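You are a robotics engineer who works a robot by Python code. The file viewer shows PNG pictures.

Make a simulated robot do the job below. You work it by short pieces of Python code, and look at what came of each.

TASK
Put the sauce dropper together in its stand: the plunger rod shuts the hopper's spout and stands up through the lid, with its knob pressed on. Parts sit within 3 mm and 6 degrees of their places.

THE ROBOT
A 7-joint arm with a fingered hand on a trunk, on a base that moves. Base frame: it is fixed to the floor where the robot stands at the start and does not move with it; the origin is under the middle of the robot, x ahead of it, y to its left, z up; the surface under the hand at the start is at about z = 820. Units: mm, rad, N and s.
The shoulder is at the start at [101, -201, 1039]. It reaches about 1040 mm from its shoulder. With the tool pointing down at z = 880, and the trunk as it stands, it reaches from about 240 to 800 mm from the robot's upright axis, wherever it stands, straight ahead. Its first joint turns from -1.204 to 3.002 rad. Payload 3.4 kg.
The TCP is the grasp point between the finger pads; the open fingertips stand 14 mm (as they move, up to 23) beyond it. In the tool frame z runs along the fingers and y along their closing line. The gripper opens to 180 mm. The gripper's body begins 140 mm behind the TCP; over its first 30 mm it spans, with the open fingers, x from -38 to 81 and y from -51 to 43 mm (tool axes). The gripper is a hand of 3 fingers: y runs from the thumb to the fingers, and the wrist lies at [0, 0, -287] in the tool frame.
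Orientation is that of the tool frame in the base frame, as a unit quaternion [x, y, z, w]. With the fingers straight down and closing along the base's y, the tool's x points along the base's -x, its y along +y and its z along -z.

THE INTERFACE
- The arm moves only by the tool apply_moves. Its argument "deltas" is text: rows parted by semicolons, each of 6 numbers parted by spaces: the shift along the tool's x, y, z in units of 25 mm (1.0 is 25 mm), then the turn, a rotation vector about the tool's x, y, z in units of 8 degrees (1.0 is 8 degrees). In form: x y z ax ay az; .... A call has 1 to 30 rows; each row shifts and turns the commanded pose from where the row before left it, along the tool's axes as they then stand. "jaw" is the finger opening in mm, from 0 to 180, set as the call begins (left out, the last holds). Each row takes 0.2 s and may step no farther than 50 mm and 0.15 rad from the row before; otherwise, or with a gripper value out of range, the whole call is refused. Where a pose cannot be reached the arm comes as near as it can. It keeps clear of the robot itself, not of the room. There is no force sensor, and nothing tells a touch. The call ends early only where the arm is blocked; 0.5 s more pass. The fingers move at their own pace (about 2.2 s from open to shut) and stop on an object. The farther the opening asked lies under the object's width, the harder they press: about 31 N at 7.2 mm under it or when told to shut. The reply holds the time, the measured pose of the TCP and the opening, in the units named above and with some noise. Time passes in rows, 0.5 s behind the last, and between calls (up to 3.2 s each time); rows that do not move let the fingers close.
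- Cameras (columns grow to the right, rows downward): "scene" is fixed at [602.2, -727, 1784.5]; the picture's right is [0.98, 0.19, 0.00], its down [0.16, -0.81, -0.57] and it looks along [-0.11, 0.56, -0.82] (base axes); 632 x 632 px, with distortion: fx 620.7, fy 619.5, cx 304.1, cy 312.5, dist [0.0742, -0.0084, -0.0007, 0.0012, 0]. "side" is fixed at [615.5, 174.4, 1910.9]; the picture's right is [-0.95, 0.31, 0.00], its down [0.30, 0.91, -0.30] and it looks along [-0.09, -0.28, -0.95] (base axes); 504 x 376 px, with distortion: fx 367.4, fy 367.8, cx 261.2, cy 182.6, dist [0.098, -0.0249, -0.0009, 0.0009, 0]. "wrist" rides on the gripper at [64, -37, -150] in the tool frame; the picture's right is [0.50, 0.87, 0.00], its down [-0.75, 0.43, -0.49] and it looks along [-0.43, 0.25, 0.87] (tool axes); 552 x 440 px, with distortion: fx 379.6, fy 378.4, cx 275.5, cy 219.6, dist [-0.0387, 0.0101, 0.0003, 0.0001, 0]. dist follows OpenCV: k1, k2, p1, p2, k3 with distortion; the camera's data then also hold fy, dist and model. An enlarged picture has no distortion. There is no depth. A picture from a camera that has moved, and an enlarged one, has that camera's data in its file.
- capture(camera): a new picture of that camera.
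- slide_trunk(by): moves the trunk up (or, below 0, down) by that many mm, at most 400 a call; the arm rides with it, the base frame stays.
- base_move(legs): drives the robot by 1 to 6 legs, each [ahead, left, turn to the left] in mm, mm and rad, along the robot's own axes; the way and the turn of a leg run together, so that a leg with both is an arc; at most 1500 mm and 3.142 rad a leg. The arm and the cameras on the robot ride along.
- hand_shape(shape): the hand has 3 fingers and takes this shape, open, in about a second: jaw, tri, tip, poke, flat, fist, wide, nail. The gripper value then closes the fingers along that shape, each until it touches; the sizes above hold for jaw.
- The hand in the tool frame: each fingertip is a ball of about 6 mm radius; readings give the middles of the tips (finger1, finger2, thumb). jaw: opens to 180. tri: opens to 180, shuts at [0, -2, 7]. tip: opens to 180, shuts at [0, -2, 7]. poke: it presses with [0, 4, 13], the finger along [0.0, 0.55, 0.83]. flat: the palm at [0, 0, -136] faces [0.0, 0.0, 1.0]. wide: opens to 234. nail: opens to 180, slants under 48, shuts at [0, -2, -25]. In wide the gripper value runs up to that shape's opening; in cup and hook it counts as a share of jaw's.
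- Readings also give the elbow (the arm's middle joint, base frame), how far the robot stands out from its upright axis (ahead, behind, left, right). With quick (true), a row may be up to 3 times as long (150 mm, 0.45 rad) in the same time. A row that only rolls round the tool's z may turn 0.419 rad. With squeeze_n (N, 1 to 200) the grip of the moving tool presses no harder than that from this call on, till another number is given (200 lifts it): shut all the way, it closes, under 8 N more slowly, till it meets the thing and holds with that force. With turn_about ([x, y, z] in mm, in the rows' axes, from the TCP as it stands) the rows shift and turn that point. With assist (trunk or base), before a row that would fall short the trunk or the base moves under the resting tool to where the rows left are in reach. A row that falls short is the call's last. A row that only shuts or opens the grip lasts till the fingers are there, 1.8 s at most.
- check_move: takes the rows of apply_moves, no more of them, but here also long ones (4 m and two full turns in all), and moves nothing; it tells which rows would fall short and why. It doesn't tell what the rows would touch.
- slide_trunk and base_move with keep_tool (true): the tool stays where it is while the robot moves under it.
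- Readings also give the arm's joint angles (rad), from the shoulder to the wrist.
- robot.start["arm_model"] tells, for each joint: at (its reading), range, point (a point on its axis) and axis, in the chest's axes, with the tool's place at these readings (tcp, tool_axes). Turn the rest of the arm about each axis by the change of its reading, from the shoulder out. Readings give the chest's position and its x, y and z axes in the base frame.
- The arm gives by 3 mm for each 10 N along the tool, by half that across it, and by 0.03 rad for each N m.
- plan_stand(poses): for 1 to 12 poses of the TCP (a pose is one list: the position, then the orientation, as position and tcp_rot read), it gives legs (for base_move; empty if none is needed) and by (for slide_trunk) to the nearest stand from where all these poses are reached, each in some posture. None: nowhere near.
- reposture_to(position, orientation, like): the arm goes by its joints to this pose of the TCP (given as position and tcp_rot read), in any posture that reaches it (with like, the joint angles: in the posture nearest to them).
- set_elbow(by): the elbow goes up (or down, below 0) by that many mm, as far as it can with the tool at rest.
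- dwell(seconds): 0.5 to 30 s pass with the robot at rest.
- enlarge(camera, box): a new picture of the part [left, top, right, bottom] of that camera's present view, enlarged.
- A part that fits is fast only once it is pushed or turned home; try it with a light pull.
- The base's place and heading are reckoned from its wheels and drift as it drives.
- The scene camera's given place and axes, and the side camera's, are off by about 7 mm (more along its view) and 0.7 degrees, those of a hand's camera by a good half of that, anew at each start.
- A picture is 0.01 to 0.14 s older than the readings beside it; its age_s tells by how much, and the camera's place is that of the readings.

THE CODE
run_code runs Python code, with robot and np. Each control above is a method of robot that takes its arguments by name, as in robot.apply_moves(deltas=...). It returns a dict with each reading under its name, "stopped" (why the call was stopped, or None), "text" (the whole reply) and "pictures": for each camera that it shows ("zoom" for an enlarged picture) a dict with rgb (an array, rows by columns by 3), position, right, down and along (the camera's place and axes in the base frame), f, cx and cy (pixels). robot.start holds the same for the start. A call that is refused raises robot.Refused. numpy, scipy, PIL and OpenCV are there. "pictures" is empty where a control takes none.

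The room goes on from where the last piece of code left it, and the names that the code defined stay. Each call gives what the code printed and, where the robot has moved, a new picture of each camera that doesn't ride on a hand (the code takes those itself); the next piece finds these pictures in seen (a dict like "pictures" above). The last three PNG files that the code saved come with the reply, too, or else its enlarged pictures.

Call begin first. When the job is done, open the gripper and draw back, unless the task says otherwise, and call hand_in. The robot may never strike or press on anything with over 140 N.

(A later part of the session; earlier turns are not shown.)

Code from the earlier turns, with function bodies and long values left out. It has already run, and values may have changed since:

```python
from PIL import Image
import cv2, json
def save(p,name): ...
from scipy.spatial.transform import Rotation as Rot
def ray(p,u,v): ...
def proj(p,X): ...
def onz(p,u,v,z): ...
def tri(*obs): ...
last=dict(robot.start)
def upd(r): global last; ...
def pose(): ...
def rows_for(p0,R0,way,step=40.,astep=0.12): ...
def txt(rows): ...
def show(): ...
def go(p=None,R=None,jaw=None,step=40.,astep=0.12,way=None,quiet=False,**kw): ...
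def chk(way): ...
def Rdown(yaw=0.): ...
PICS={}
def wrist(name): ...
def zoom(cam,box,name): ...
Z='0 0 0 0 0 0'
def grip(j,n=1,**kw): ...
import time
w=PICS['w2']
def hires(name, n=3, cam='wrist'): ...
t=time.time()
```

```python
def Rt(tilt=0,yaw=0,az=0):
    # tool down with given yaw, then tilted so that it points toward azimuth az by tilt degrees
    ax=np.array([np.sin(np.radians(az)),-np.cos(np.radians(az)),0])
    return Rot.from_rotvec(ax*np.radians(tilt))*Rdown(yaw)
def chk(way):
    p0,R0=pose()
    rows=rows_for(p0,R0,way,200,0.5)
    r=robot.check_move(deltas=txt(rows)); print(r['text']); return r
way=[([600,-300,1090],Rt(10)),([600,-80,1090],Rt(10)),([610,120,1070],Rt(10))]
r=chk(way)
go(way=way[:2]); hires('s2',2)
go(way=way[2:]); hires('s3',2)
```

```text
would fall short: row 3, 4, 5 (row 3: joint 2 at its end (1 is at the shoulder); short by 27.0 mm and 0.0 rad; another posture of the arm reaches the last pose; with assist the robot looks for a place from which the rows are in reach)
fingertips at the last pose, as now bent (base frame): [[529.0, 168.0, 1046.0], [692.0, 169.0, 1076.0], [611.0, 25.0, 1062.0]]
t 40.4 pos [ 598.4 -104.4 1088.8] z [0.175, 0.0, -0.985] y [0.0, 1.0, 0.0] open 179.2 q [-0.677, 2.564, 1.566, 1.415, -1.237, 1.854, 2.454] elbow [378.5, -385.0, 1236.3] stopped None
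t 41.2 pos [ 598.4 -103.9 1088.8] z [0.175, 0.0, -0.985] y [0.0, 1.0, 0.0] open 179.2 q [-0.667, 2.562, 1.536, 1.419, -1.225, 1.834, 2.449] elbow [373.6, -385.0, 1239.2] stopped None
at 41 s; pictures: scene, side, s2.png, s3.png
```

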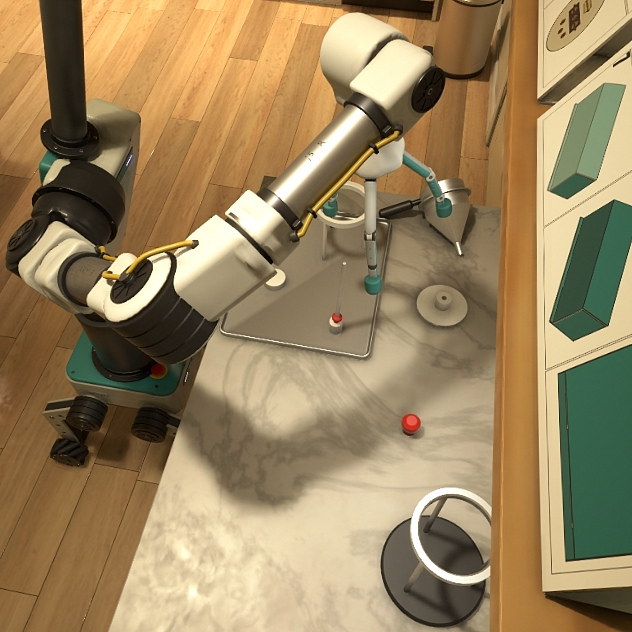

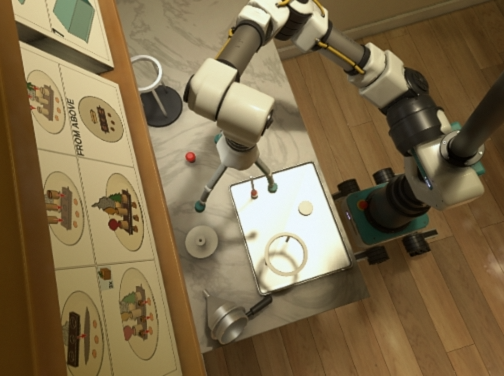

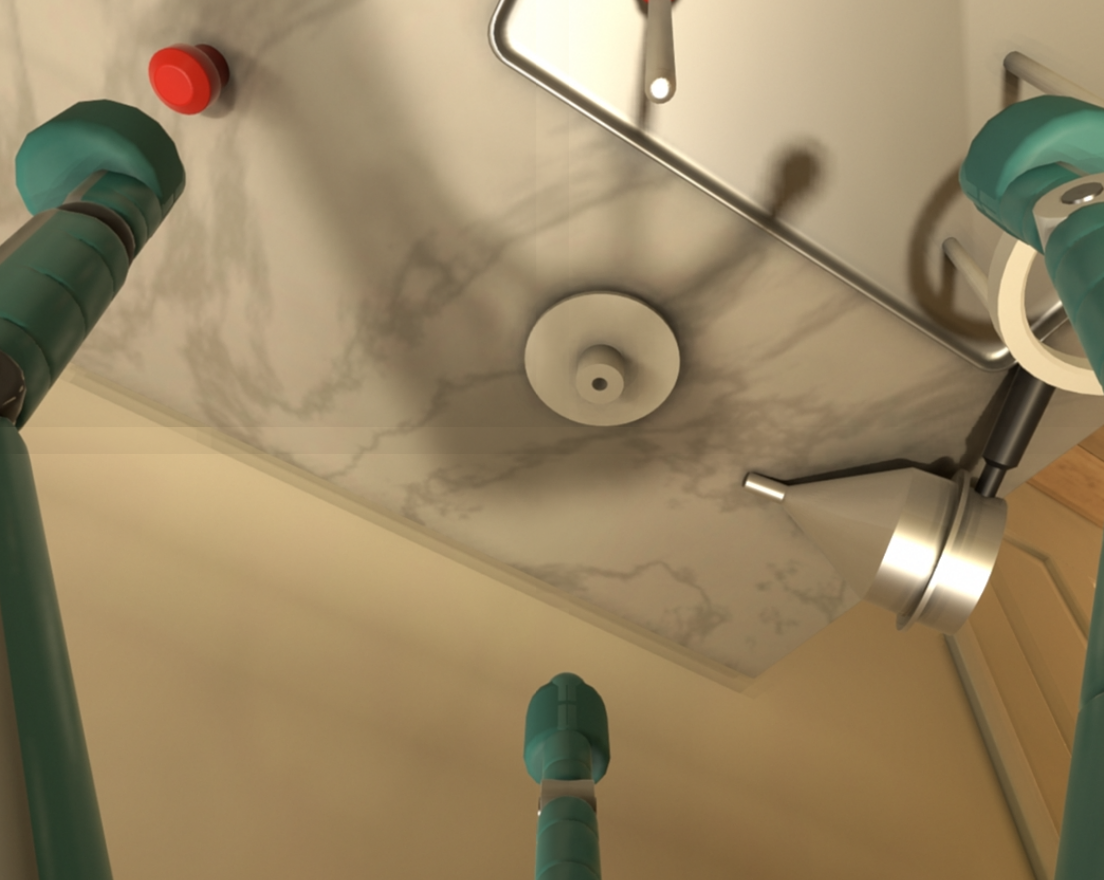

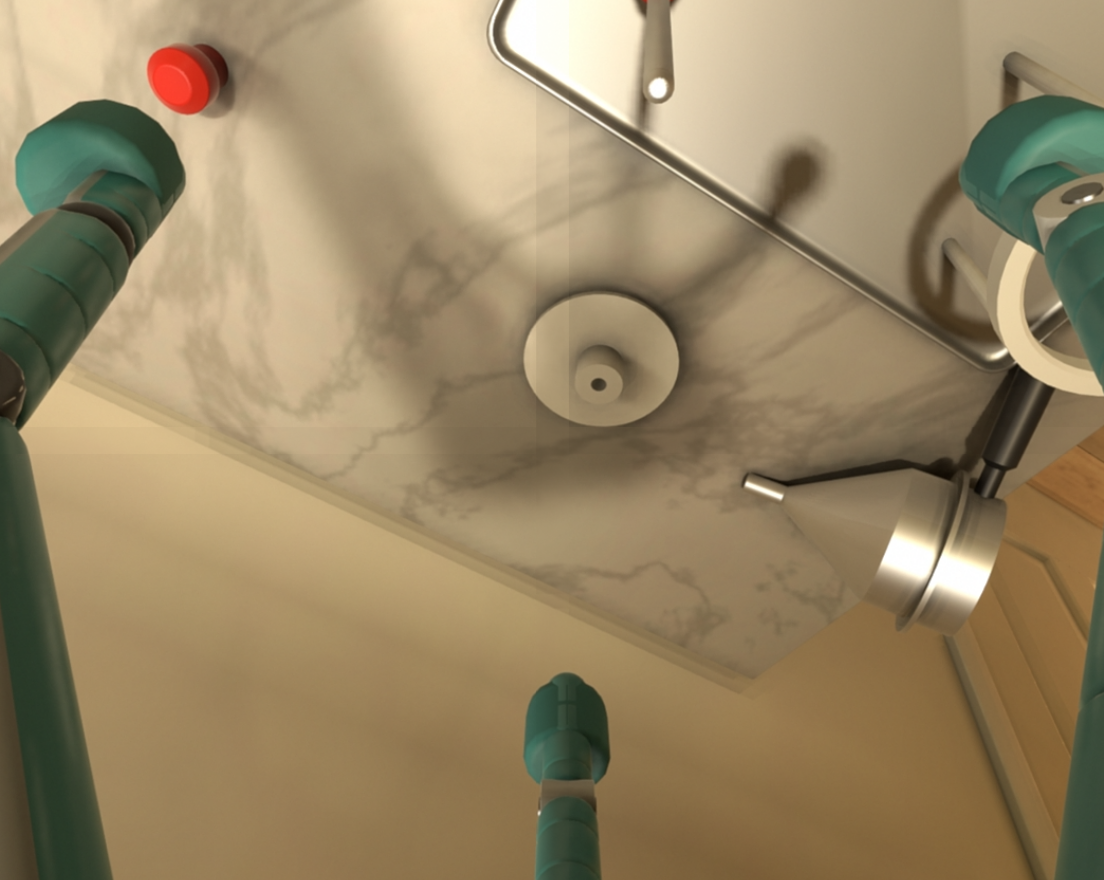

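```python
AM=robot.start['arm_model']
q0=np.array(AM['at']);JP=np.array(AM['point']);JA=np.array(AM['axis']);JA/=np.linalg.norm(JA,axis=1)[:,None];JR=np.array(AM['range'])
T0p=np.array(AM['tcp']);T0R=Rot.from_matrix(np.array(AM['tool_axes']).T)
def chest(r=None):
    r=r or last
    return np.array(r['chest position']),Rot.from_matrix(np.array(r['chest axes']).T)
def fk(q,ch=None):
    cp,cR=ch or chest()
    R=cR.as_matrix();t=cp.copy();pts=[];axs=[]
    for i in range(7):
        pts.append(R@JP[i]+t);axs.append(R@JA[i])
        Ri=Rot.from_rotvec(JA[i]*(q[i]-q0[i])).as_matrix()
        t=t+R@(JP[i]-Ri@JP[i]);R=R@Ri
    return R@T0p+t,Rot.from_matrix(R)*T0R,np.array(pts),np.array(axs)
p,R,pts,axs=fk(last['joint angles']);print(p,pose()[0],np.degrees((R.inv()*pose()[1]).magnitude()));print(pts)
print(last['text'])
def ok(way):
    p0,R0=pose()
    rows=rows_for(p0,R0,way,100,0.3)
    if len(rows)>30: rows=rows_for(p0,R0,way,250,0.7)
    r=robot.check_move(deltas=txt(rows)); g=r['text'].startswith('every row')
    if not g: print('CHECK:',r['text'].split('\n')[0])
    return g
def safe(p=None,R=None,way=None,**kw):
    p0,R0=pose()
    if way is None: way=[(p0 if p is None else p,R0 if R is None else R)]
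    if not ok(way): raise RuntimeError('out of reach')
    return go(way=way,**kw)
for yaw in (60,120,-60): print(yaw,ok([([598,-140,1089],Rt(10,yaw))]))
```

```text
[ 596.9  -97.6 1091.5] [ 598.4 -103.9 1088.8] 0.2038622670268832
[[ 102.4 -123.6 1041.3]
 [ 102.5 -198.5 1041.4]
 [ 180.6 -261.6 1098.2]
 [ 377.9 -382.1 1240.2]
 [ 460.8 -318.9 1295.6]
 [ 545.9  -96.8 1374.2]
 [ 555.8  -97.  1320. ]]
clock: 41.2
position: [598.4, -103.9, 1088.8]
tcp_rot: [0.0, 0.996, 0.0, 0.088]
opening: 179.2
shape: jaw
fingertips: [[83.7, 47.8, 8.5], [-82.9, 48.0, 6.7], [-0.1, -95.8, 7.6]]
joint angles: [-0.667, 2.562, 1.536, 1.419, -1.225, 1.834, 2.449]
elbow: [373.6, -385.0, 1239.2]
out of reach, approached as far as the arm can: row 1 (row 1: joint 2 at its end (1 is at the shoulder); short by 35.0 mm and 0.0 rad)
joints allow a turn about the tool's z of: [0.524, -5.411]
trunk travel left (down, up): [-150.0, 392.0]
robot x, y, heading: [1.7, -2.1, -0.001]
stands out: [693.0, 256.0, 237.0, 463.0]
chest position: [85.5, -2.9, 1045.8]
chest axes: [[0.9615, 0.001, -0.2746], [0.0, 1.0, 0.0035], [0.2746, -0.0034, 0.9615]]
60 True
120 True
CHECK: would fall short: row 4 (row 4: joint 2, 7 at its end (1 is at the shoulder); short by 8.0 mm and 0.297 rad; another posture of the arm reaches the last pose; with assist the robot looks for a place from which the rows are in reach)
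-60 False
at 41 s; pictures: scene, side
```

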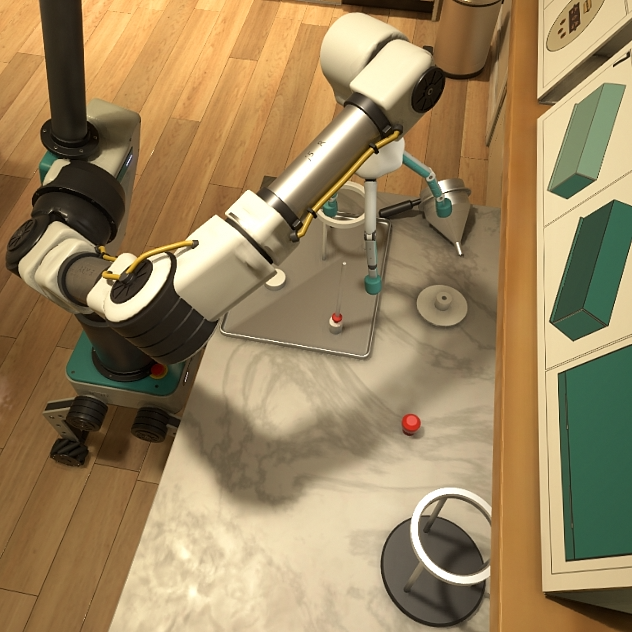

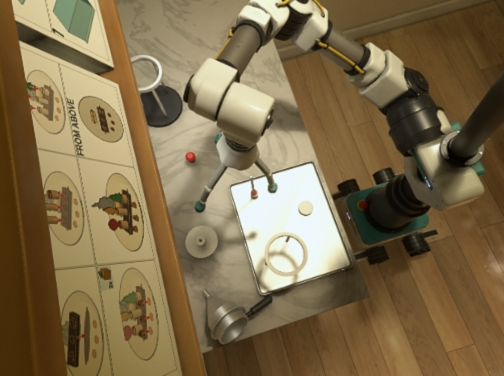

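```python
safe([598,-140,1089],Rt(10,60)); hires('c1',2)
safe([598,-140,1089],Rt(10,120)); hires('c2',2)
safe([598,-140,1089],Rt(10,180)); hires('c3',2)
```

```text
t 43.5 pos [ 599.5 -140.3 1089.3] z [0.17, 0.008, -0.985] y [-0.854, 0.501, -0.143] open 179.2 q [-0.581, 2.492, 1.412, 1.438, -1.166, 1.792, 1.325] elbow [350.1, -409.0, 1248.3] stopped None
t 45.8 pos [ 598.2 -139.5 1089.7] z [0.173, -0.003, -0.985] y [-0.853, -0.501, -0.148] open 179.2 q [-0.572, 2.496, 1.395, 1.447, -1.164, 1.785, 0.279] elbow [348.1, -406.3, 1254.3] stopped None
t 48.2 pos [ 597.  -140.5 1088.7] z [0.177, 0.0, -0.984] y [0.0, -1.0, 0.0] open 179.2 q [-0.593, 2.487, 1.431, 1.454, -1.183, 1.799, -0.757] elbow [348.6, -410.4, 1247.3] stopped None
at 48 s; pictures: scene, side, c1.png, c2.png, c3.png
```

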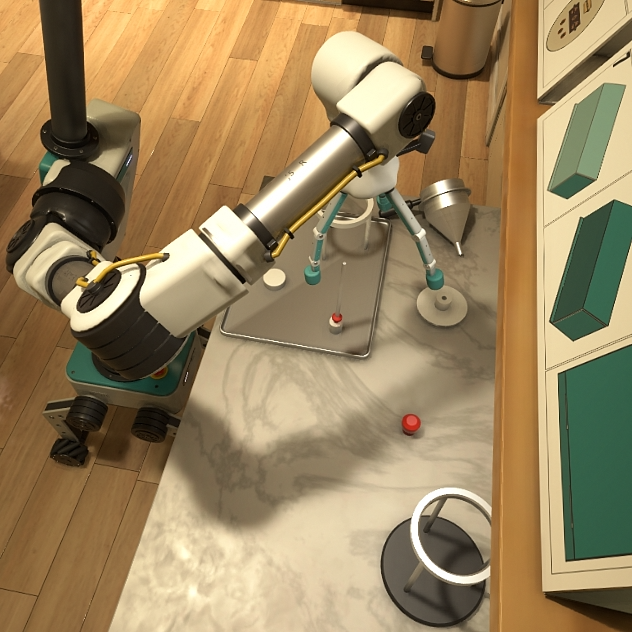

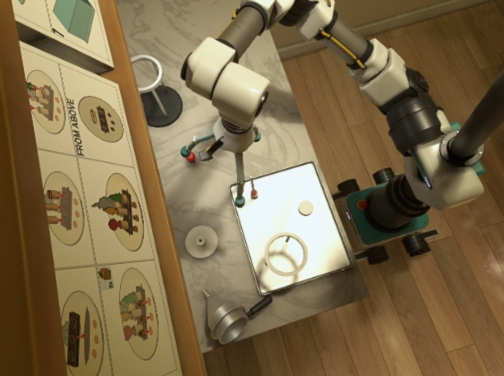

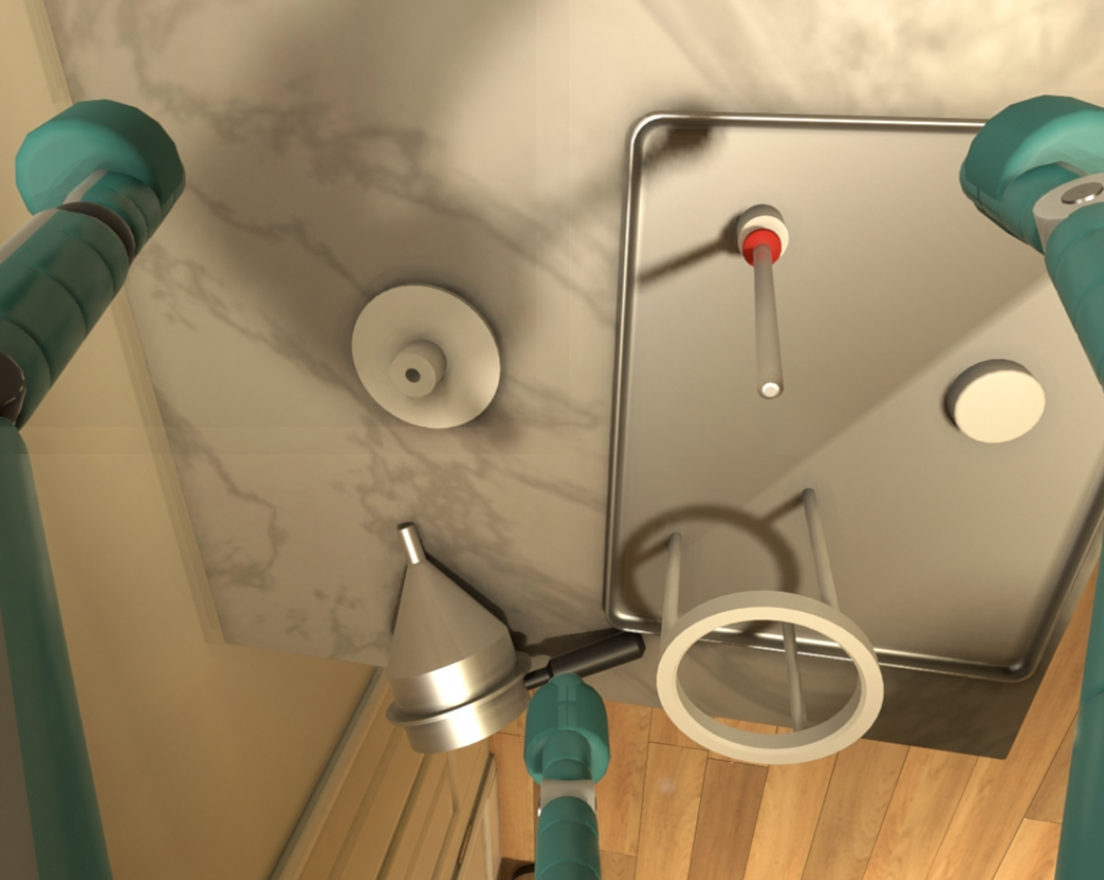

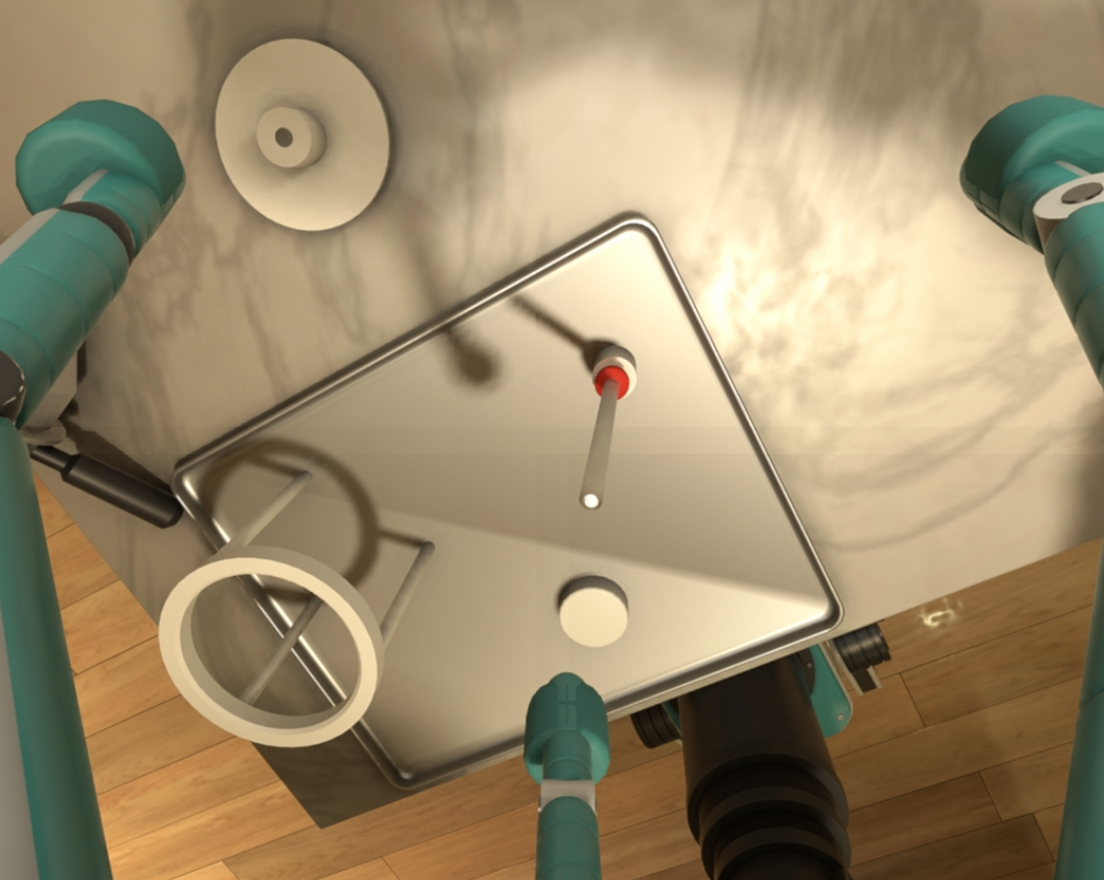

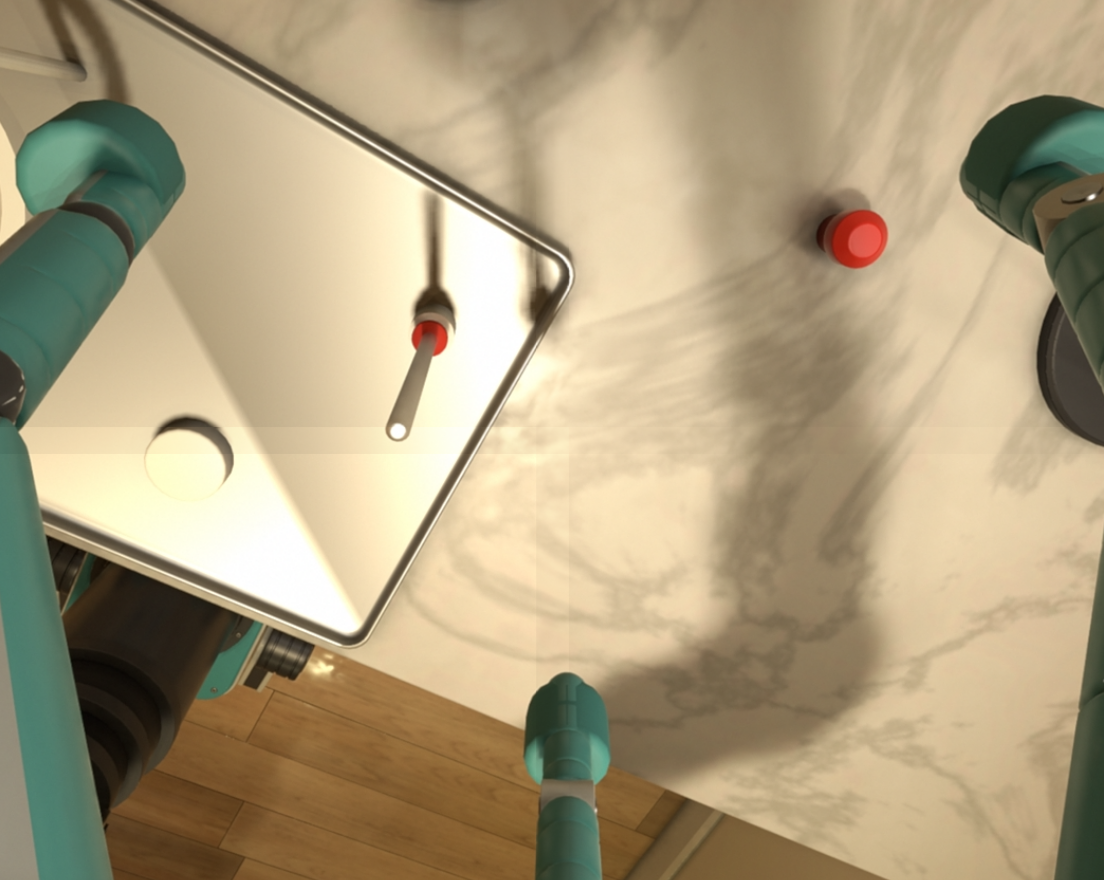

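```python
safe([600,-300,1090],Rt(10,250)); hires('c4',2)
safe([600,-300,1090],Rt(10,130),astep=0.14)
safe([560,-330,1000],Rt(30,50,60)); hires('c5',3)
safe([560,-360,930],Rt(45,50,60)); hires('c6',3)
```

```text
t 50.9 pos [ 599.6 -300.4 1089.7] z [0.172, 0.001, -0.985] y [0.926, -0.341, 0.161] open 179.2 q [-0.443, 2.236, 1.232, 1.412, -1.206, 1.834, -2.309] elbow [284.2, -486.5, 1226.2] stopped None
t 54.4 pos [ 599.7 -299.3 1090.6] z [0.172, -0.004, -0.985] y [-0.756, -0.641, -0.13] open 179.2 q [-0.312, 2.276, 1.007, 1.422, -1.108, 1.738, -0.246] elbow [266.9, -477.7, 1254.3] stopped None
t 57.4 pos [ 559.2 -331.1  999.3] z [0.253, 0.435, -0.864] y [-0.778, 0.623, 0.086] open 179.2 q [-0.265, 1.789, 0.871, 1.679, -0.993, 1.468, 1.018] elbow [173.8, -571.6, 1123.4] stopped None
t 58.5 pos [ 560.3 -359.8  931.6] z [0.348, 0.611, -0.711] y [-0.792, 0.597, 0.126] open 179.2 q [-0.321, 1.522, 0.796, 1.714, -0.96, 1.306, 0.787] elbow [122.8, -586.4, 1029.2] stopped None
at 58 s; pictures: scene, side, c4.png, c5.png, c6.png
```

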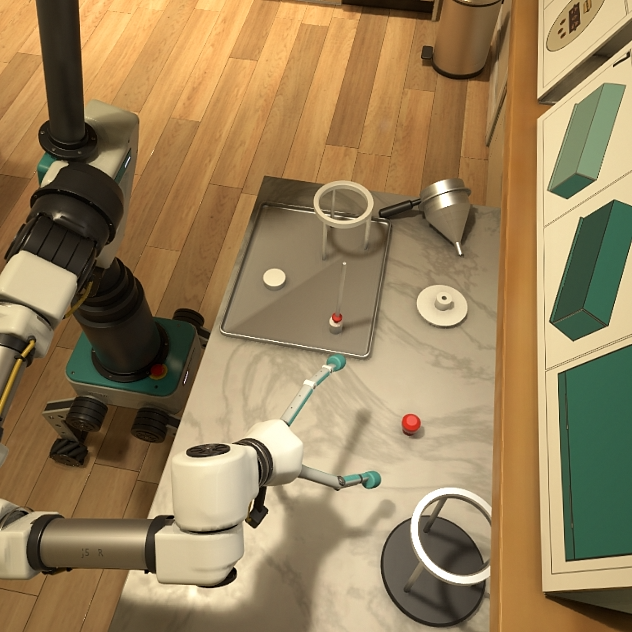

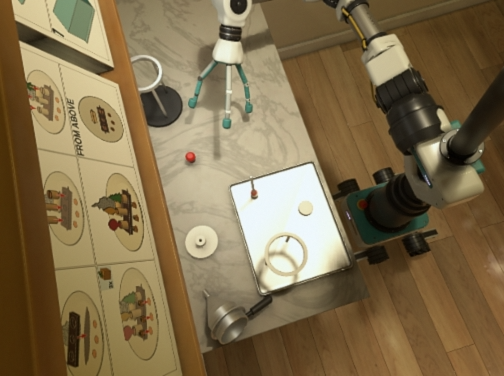

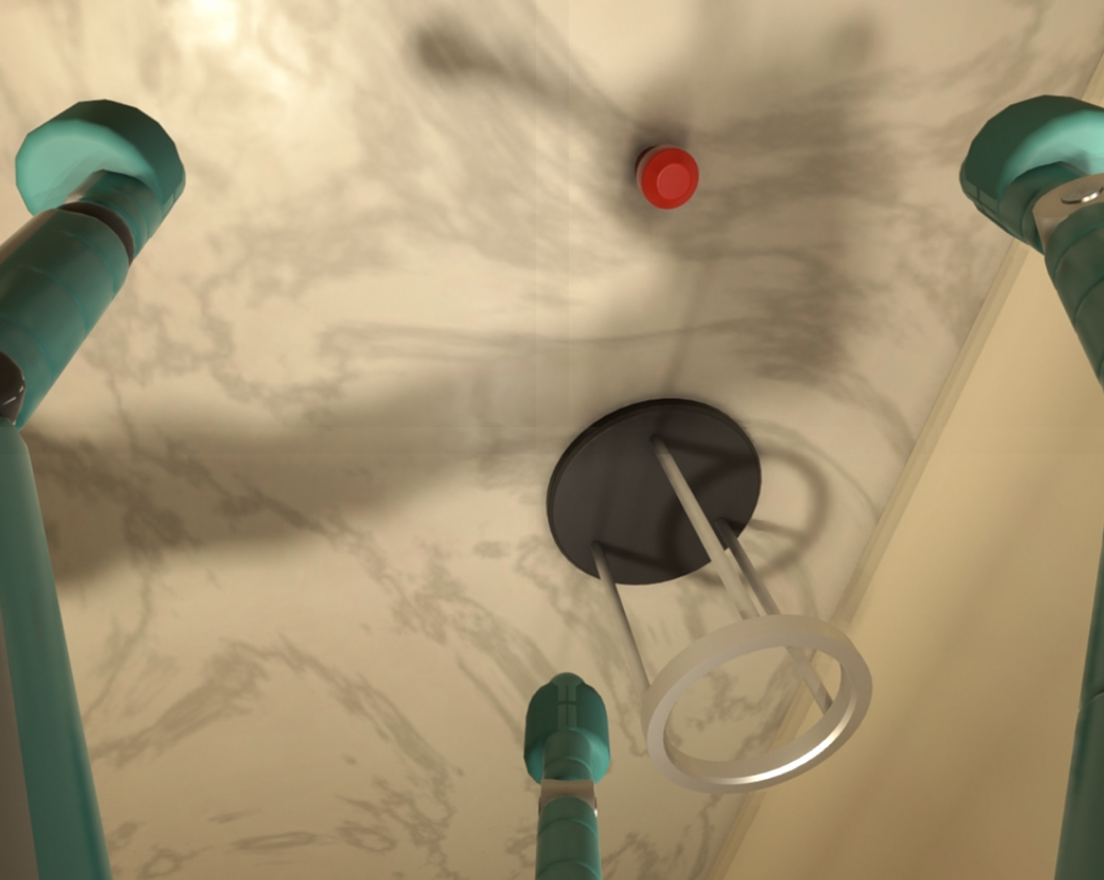

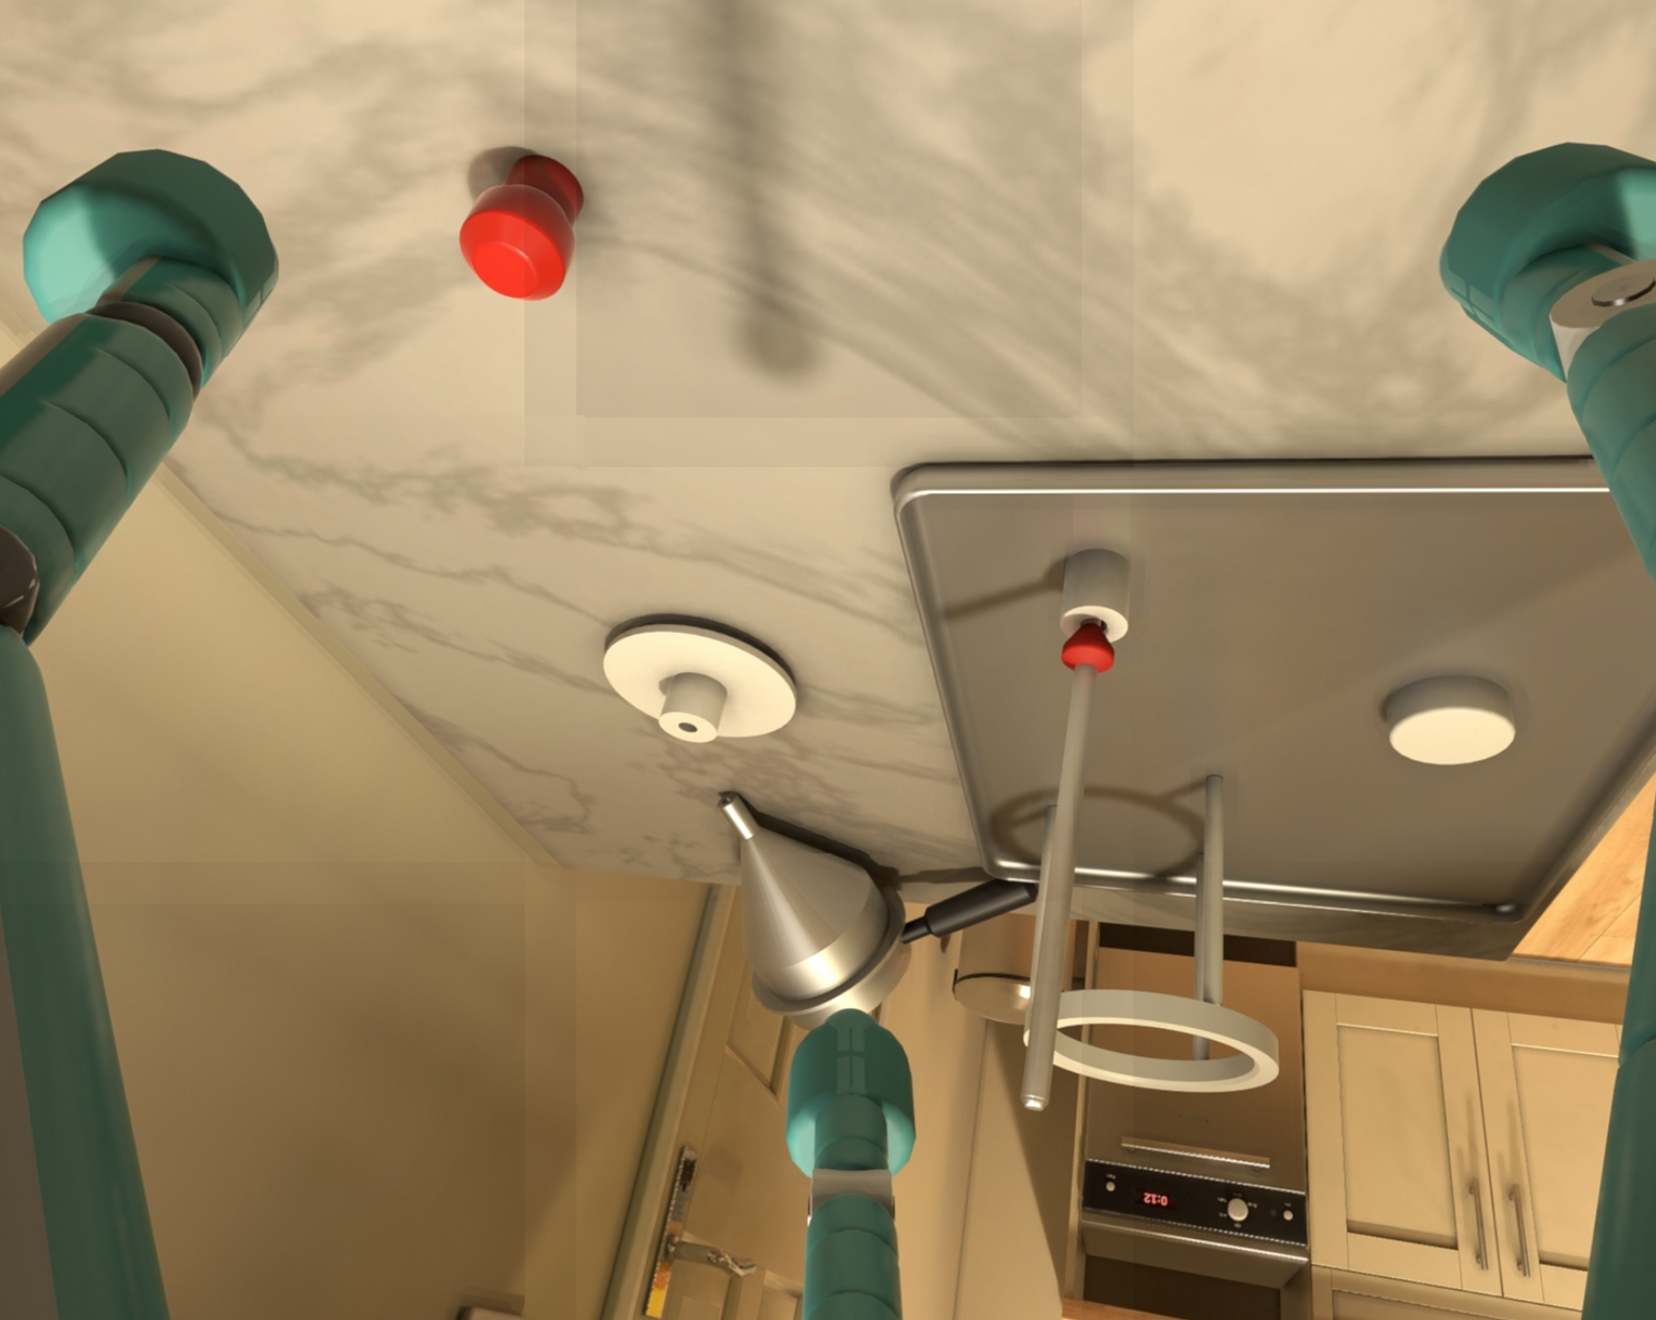

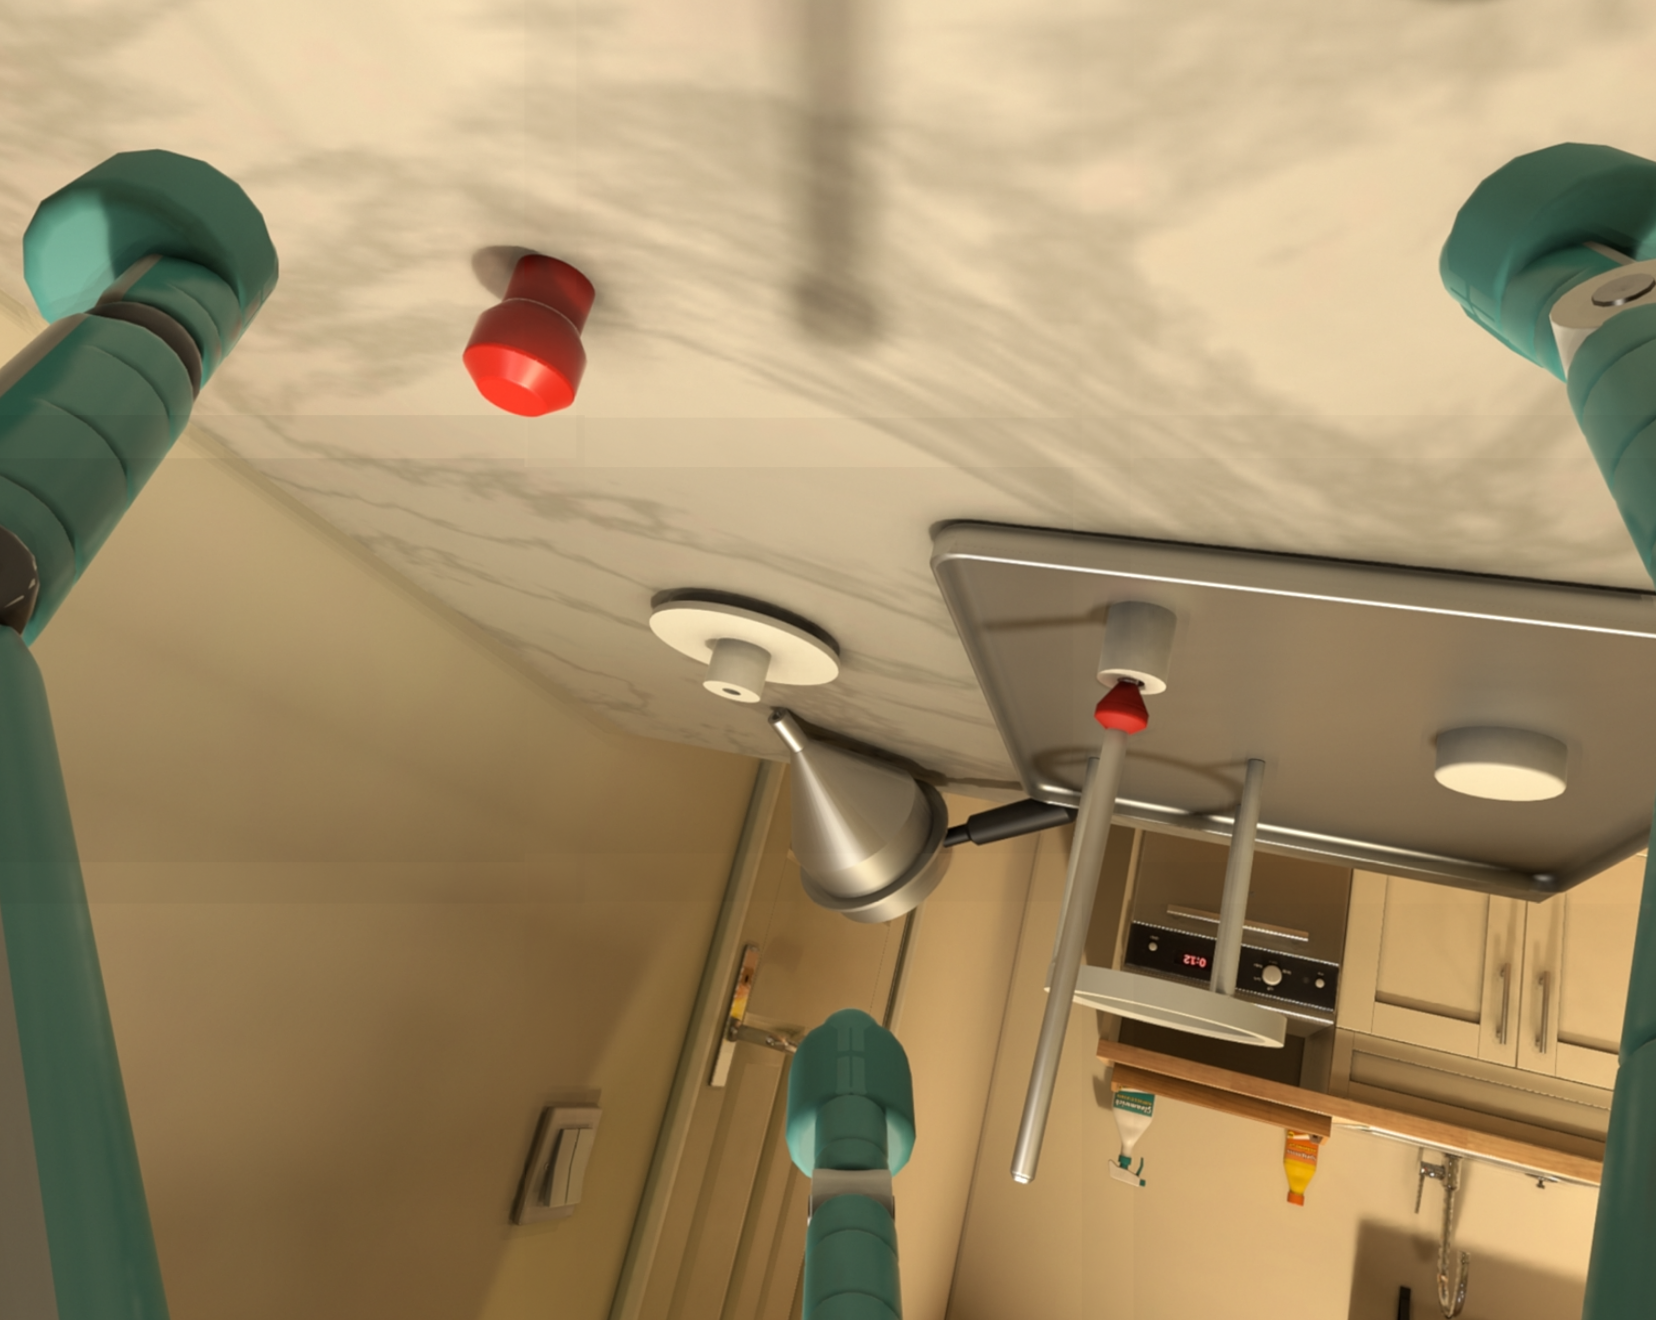

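```python
from scipy.optimize import least_squares
OBS={'knob':dict(s0=(881,327),s1=(516,353),s2=(173,83),s3=(172,83),c3=(863,241),c4=(674,182),c5=(506,269),c6=(512,396)),
'lid':dict(s1=(883,608),s2=(599,383),s3=(598,384),c1=(412,375),c2=(284,137),c5=(687,727),c6=(731,691)),
'rod':dict(s2=(659,88),s3=(658,88),c1=(770,389),c2=(591,501),c3=(398,431),c5=(1034,1105),c6=(1021,1179)),
'disc':dict(c1=(999,406),c2=(594,616),c3=(186,464),c5=(1452,735),c6=(1500,781))}
def camR(p): return np.stack([p['right'],p['down'],p['along']],1)
def corr(p,x,e=None):
    q=dict(p);M=camR(p)
    q['position']=np.array(p['position'])+M@x[:3]
    M=M@Rot.from_rotvec(x[3:6]/1000).as_matrix()
    if e is not None:
        q['position']=q['position']+e[:3]; M=Rot.from_rotvec(e[3:]/1000).as_matrix()@M
    q['right'],q['down'],q['along']=M.T
    return q
views=sorted({v for o in OBS.values() for v in o});names=list(OBS)
X0=np.array([tri(*[(PICS[v],*uv) for v,uv in OBS[n].items()])[0] for n in names])
def res(x,sp=0.5,sr=1.5):
    X=x[6:6+3*len(names)].reshape(-1,3);E=x[6+3*len(names):].reshape(-1,6);r=[]
    cams={v:corr(PICS[v],x[:6],E[i]) for i,v in enumerate(views)}
    for k,n in enumerate(names):
        for v,uv in OBS[n].items(): r+=list((proj(cams[v],X[k])[0]-uv)/0.8)
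    return np.r_[r,(E[:,:3]/sp).ravel(),(E[:,3:]/sr).ravel(),x[:3]/4,x[3:6]/7]
x0=np.r_[np.zeros(6),X0.ravel(),np.zeros(6*len(views))]
print('before rms',np.sqrt(np.mean(res(x0)[:54]**2))*0.8)
s=least_squares(res,x0);x=s.x;cov=np.linalg.inv(s.jac.T@s.jac)
print('cost',2*s.cost,'mount',x[:6],'+-',np.sqrt(np.diag(cov))[:6]);print(X0);print(x[6:18].reshape(-1,3));print(np.sqrt(np.diag(cov))[6:18])
for v,e in zip(views,x[18:].reshape(-1,6)):print(v,e)
CAL=x[:6].copy()
for v in ['s1','c3']:
    p=PICS[v];P,R=p['tcp'];print(R.inv().apply(p['position']-P))
```

```text
before rms 8.867581185670067
cost 51.47005973761913 mount [ -1.5  -2.3   0.1   2.6 -12.1  -2.4] +- [0.4 0.8 1.3 1.2 1.3 1.4]
[[ 692.  -284.   858.7]
 [ 725.   -25.8  856.9]
 [ 545.9 -112.9 1021.7]
 [ 404.5  -33.3  844.5]]
[[ 693.7 -288.   855.6]
 [ 731.4  -28.7  852.3]
 [ 548.7 -113.4 1017.7]
 [ 407.8  -28.5  838.1]]
[0.4 0.4 1.  0.6 0.6 1.2 0.4 0.3 1.3 0.8 0.8 1.2]
c1 [-0.2 -0.2 -0.  -1.1  0.8  0.1]
c2 [-0.2 -0.6  0.1 -0.9  1.  -0.1]
c3 [-0.2  0.5  0.4  0.5  0.9  0.4]
c4 [-0.2  0.1 -0.1  0.5  0.7  0.1]
c5 [-0.2  0.2 -0.9 -3.  -0.6  0.9]
c6 [-0.1  0.  -0.6 -0.5  1.2 -1.8]
s0 [ 0.5  0.4  0.6  2.6 -2.9 -0.1]
s1 [-0.  -0.3  0.3 -0.2 -0.5  1. ]
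s2 [-0.  -0.2 -0.2  0.2  0.8 -0.1]
s3 [ 0.8 -0.   0.3 -0.2 -1.5 -0.3]
[  63.4  -35.8 -149.2]
[  64.9  -37.1 -149.4]
at 58 s; pictures: none, as the robot has not moved
```

```python
def C(n):
    p=PICS[n] if isinstance(n,str) else n
    return corr(p,CAL)
def zat(X,name,half=46):
    p=C(robot.capture(camera='wrist')['pictures']['wrist']);c=proj(p,X)[0]
    hw=half;hh=half*440/552
    c=np.clip(c,[hw,hh],[552-hw,440-hh])
    return zoom('wrist',np.round([c[0]-hw,c[1]-hh,c[0]+hw,c[1]+hh]),name)
KN=np.array([693.7,-288,855.6]);LD=np.array([731.4,-28.7,852.3]);RT=np.array([548.7,-113.4,1017.7])
zat(KN-[0,0,17],'k1');zat(LD-[0,0,15],'l1');zat([548.7,-113.4,855],'r1')
def up(n,out=None,sc=2):
    im=Image.fromarray(PICS[n]['rgb']); im.resize((im.width*sc,im.height*sc),Image.BICUBIC).save((out or n)+'.png')
for n in ['k1','l1','r1']: up(n)
```

```text
at 58 s; pictures: k1.png, l1.png, r1.png
```

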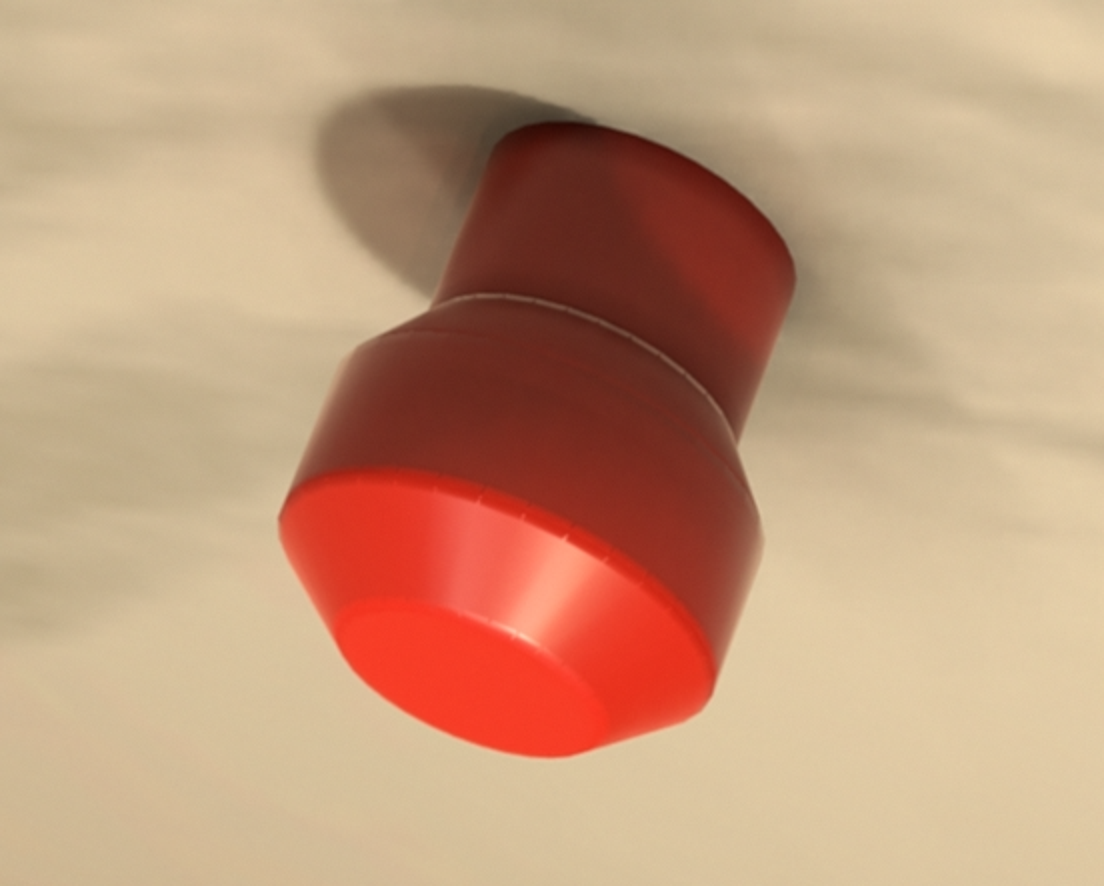

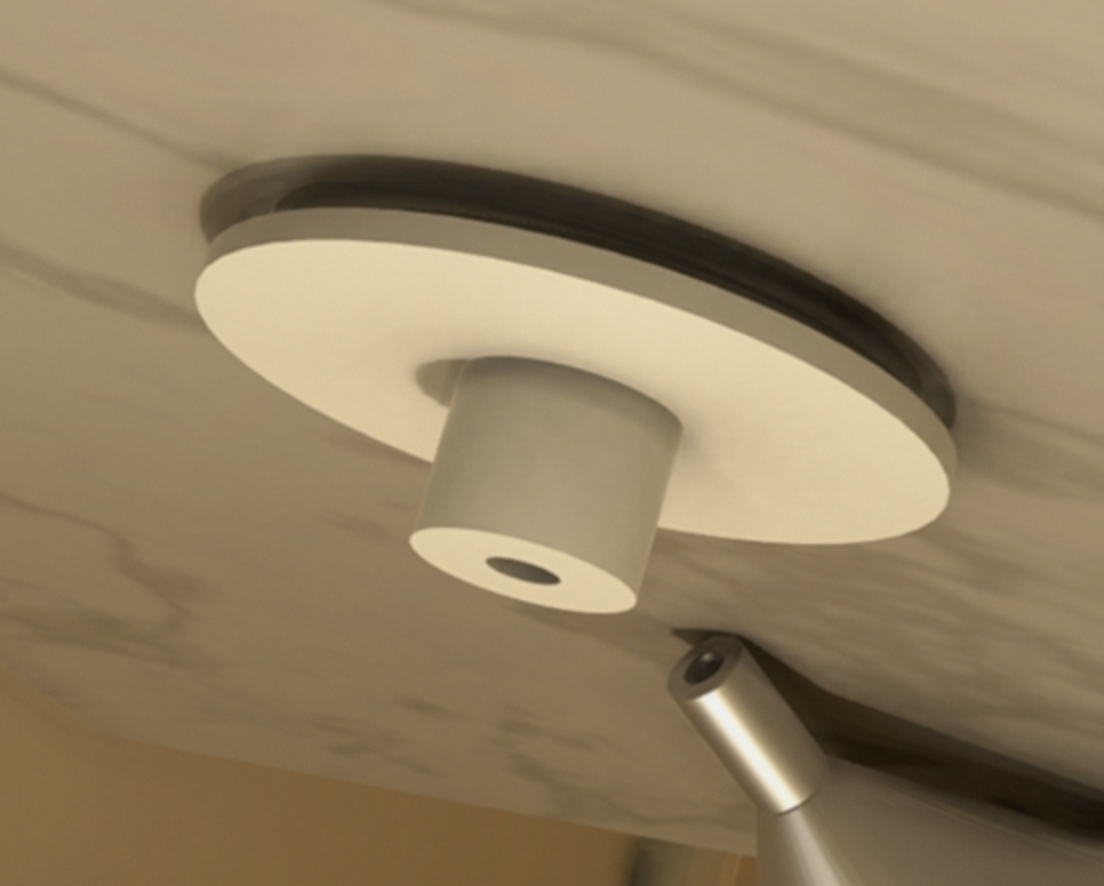

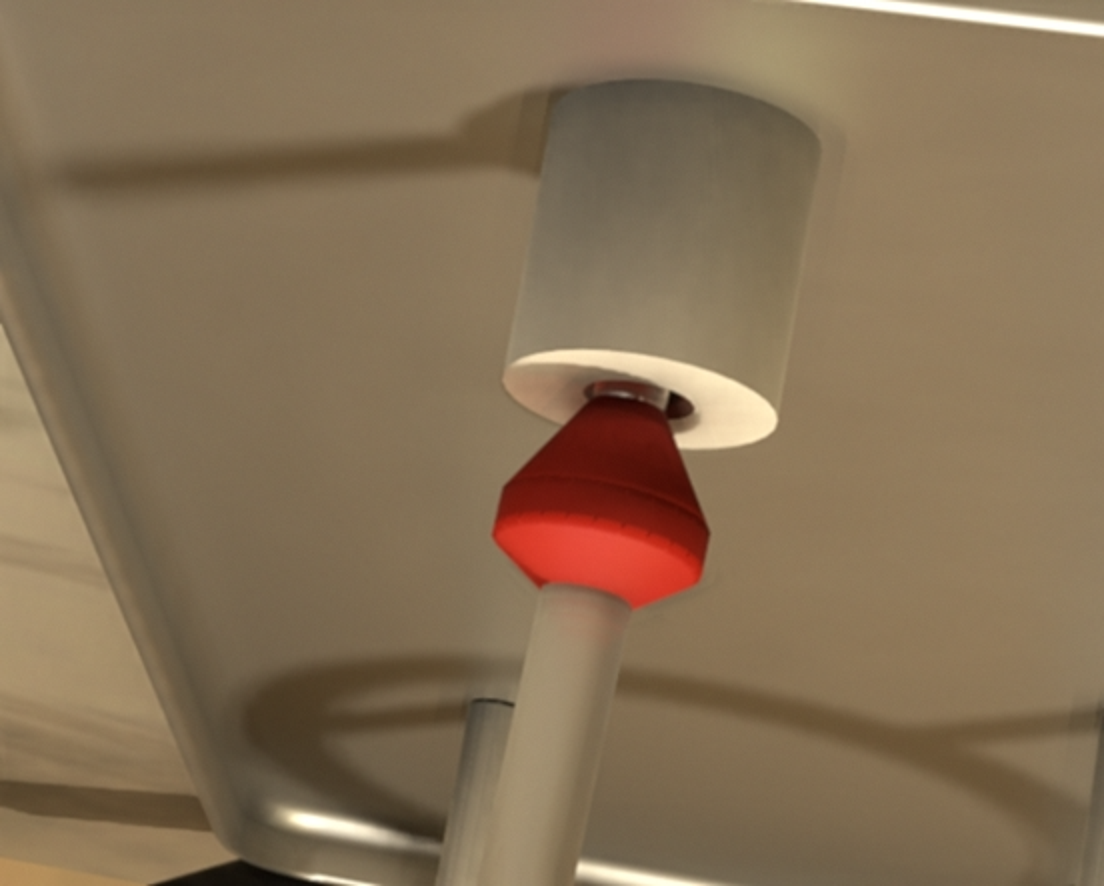

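```python
def hr(p,uv,P,a=(0,0,1.),sc=2):
    o,d=ray(p,(uv[0]+.5)/sc-.5,(uv[1]+.5)/sc-.5);a=np.array(a,float)
    n=np.cross(d,a);n/=np.linalg.norm(n);r=(o-P)@n
    t=np.linalg.lstsq(np.stack([d,-a],1),P+r*n-o,rcond=None)[0]
    return t[1],r
def pair(p,a,b,P,ax=(0,0,1.),sc=2,lab=''):
    h1,r1=hr(p,a,P,ax,sc);h2,r2=hr(p,b,P,ax,sc);print(lab,'h %.1f dia %.1f off %.1f'%((h1+h2)/2,abs(r1-r2),(r1+r2)/2))
p=C('k1');P=KN*[1,1,0]
pair(p,(493,152),(796,270),P,lab='knob foot');pair(p,(432,306),(738,440),P,lab='neck top');pair(p,(348,358),(762,540),P,lab='head low');pair(p,(279,518),(712,698),P,lab='head high');pair(p,(338,632),(607,730),P,lab='top')
p=C('l1');P=LD*[1,1,0]
pair(p,(195,292),(949,495),P,lab='lid top');pair(p,(207,256),(957,462),P,lab='lid under');pair(p,(409,538),(637,602),P,lab='boss top');pair(p,(486,563),(560,579),P,lab='hole');pair(p,(460,366),(684,432),P,lab='boss foot')
p=C('r1');P=np.array([548.7,-113.4,0])
pair(p,(555,103),(821,148),P,lab='holder foot');pair(p,(502,377),(778,424),P,lab='holder top');pair(p,(584,390),(694,410),P,lab='holder hole');pair(p,(592,398),(667,412),P,lab='cone foot');pair(p,(503,487),(709,533),P,lab='cone wide');pair(p,(493,535),(701,580),P,lab='cone wide2');pair(p,(540,590),(631,608),P,lab='rod foot');pair(p,(492,860),(580,878),P,lab='rod')
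# stand ring
ring_in={'s0':[(367,374),(552,440),(410,349),(480,366),(520,393),(380,414),(430,454),(490,471)],}
def circ(c,n,r,N=72):
    n=np.array(n,float);n/=np.linalg.norm(n);u=np.cross(n,[1,0,0] if abs(n[0])<.9 else [0,1,0]);u/=np.linalg.norm(u);v=np.cross(n,u);t=np.linspace(0,2*np.pi,N,endpoint=False)
    return np.array(c)+r*(np.outer(np.cos(t),u)+np.outer(np.sin(t),v))
print(tri((C('s0'),459,408),(C('c4'),759,718)))
def crop(n,box,out,sc=3,curves=(),pts=()):
    p=C(n) if PICS[n].get('cam','wrist')=='wrist' else PICS[n]
    x0,y0,x1,y1=[int(b) for b in box];im=cv2.resize(np.ascontiguousarray(PICS[n]['rgb'][y0:y1,x0:x1]),None,fx=sc,fy=sc,interpolation=cv2.INTER_CUBIC)
    for X in curves:
        uv=(proj(p,X)-[x0,y0]+.5)*sc-.5
        for u in uv:
            if np.all(np.abs(u)<5000): cv2.circle(im,(int(round(u[0]*16)),int(round(u[1]*16))),16,(0,255,255),-1,cv2.LINE_AA,4)
    if out: Image.fromarray(im).save(out+'.png')
    return im
```

```text
knob foot h 819.6 dia 21.3 off -0.1
neck top h 832.9 dia 21.6 off -0.3
head low h 839.3 dia 29.0 off -0.3
head high h 852.0 dia 29.8 off -0.4
top h 857.3 dia 18.1 off -0.5
lid top h 831.9 dia 93.7 off -1.3
lid under h 827.4 dia 93.6 off -1.3
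boss top h 853.6 dia 28.2 off -1.2
hole h 853.6 dia 9.0 off -1.2
boss foot h 831.5 dia 28.1 off -1.2
holder foot h 822.8 dia 23.8 off -6.8
holder top h 849.8 dia 24.2 off -6.9
holder hole h 849.7 dia 9.7 off -6.9
cone foot h 850.3 dia 6.6 off -6.2
cone wide h 860.4 dia 18.1 off -5.7
cone wide2 h 864.9 dia 18.2 off -5.7
rod foot h 868.8 dia 7.9 off -5.4
rod h 893.7 dia 7.5 off -5.3
(array([ 746. , -500.3, 1006.5]), [0.7200213677762788, 0.7200213677762072])
at 58 s; pictures: none, as the robot has not moved
```

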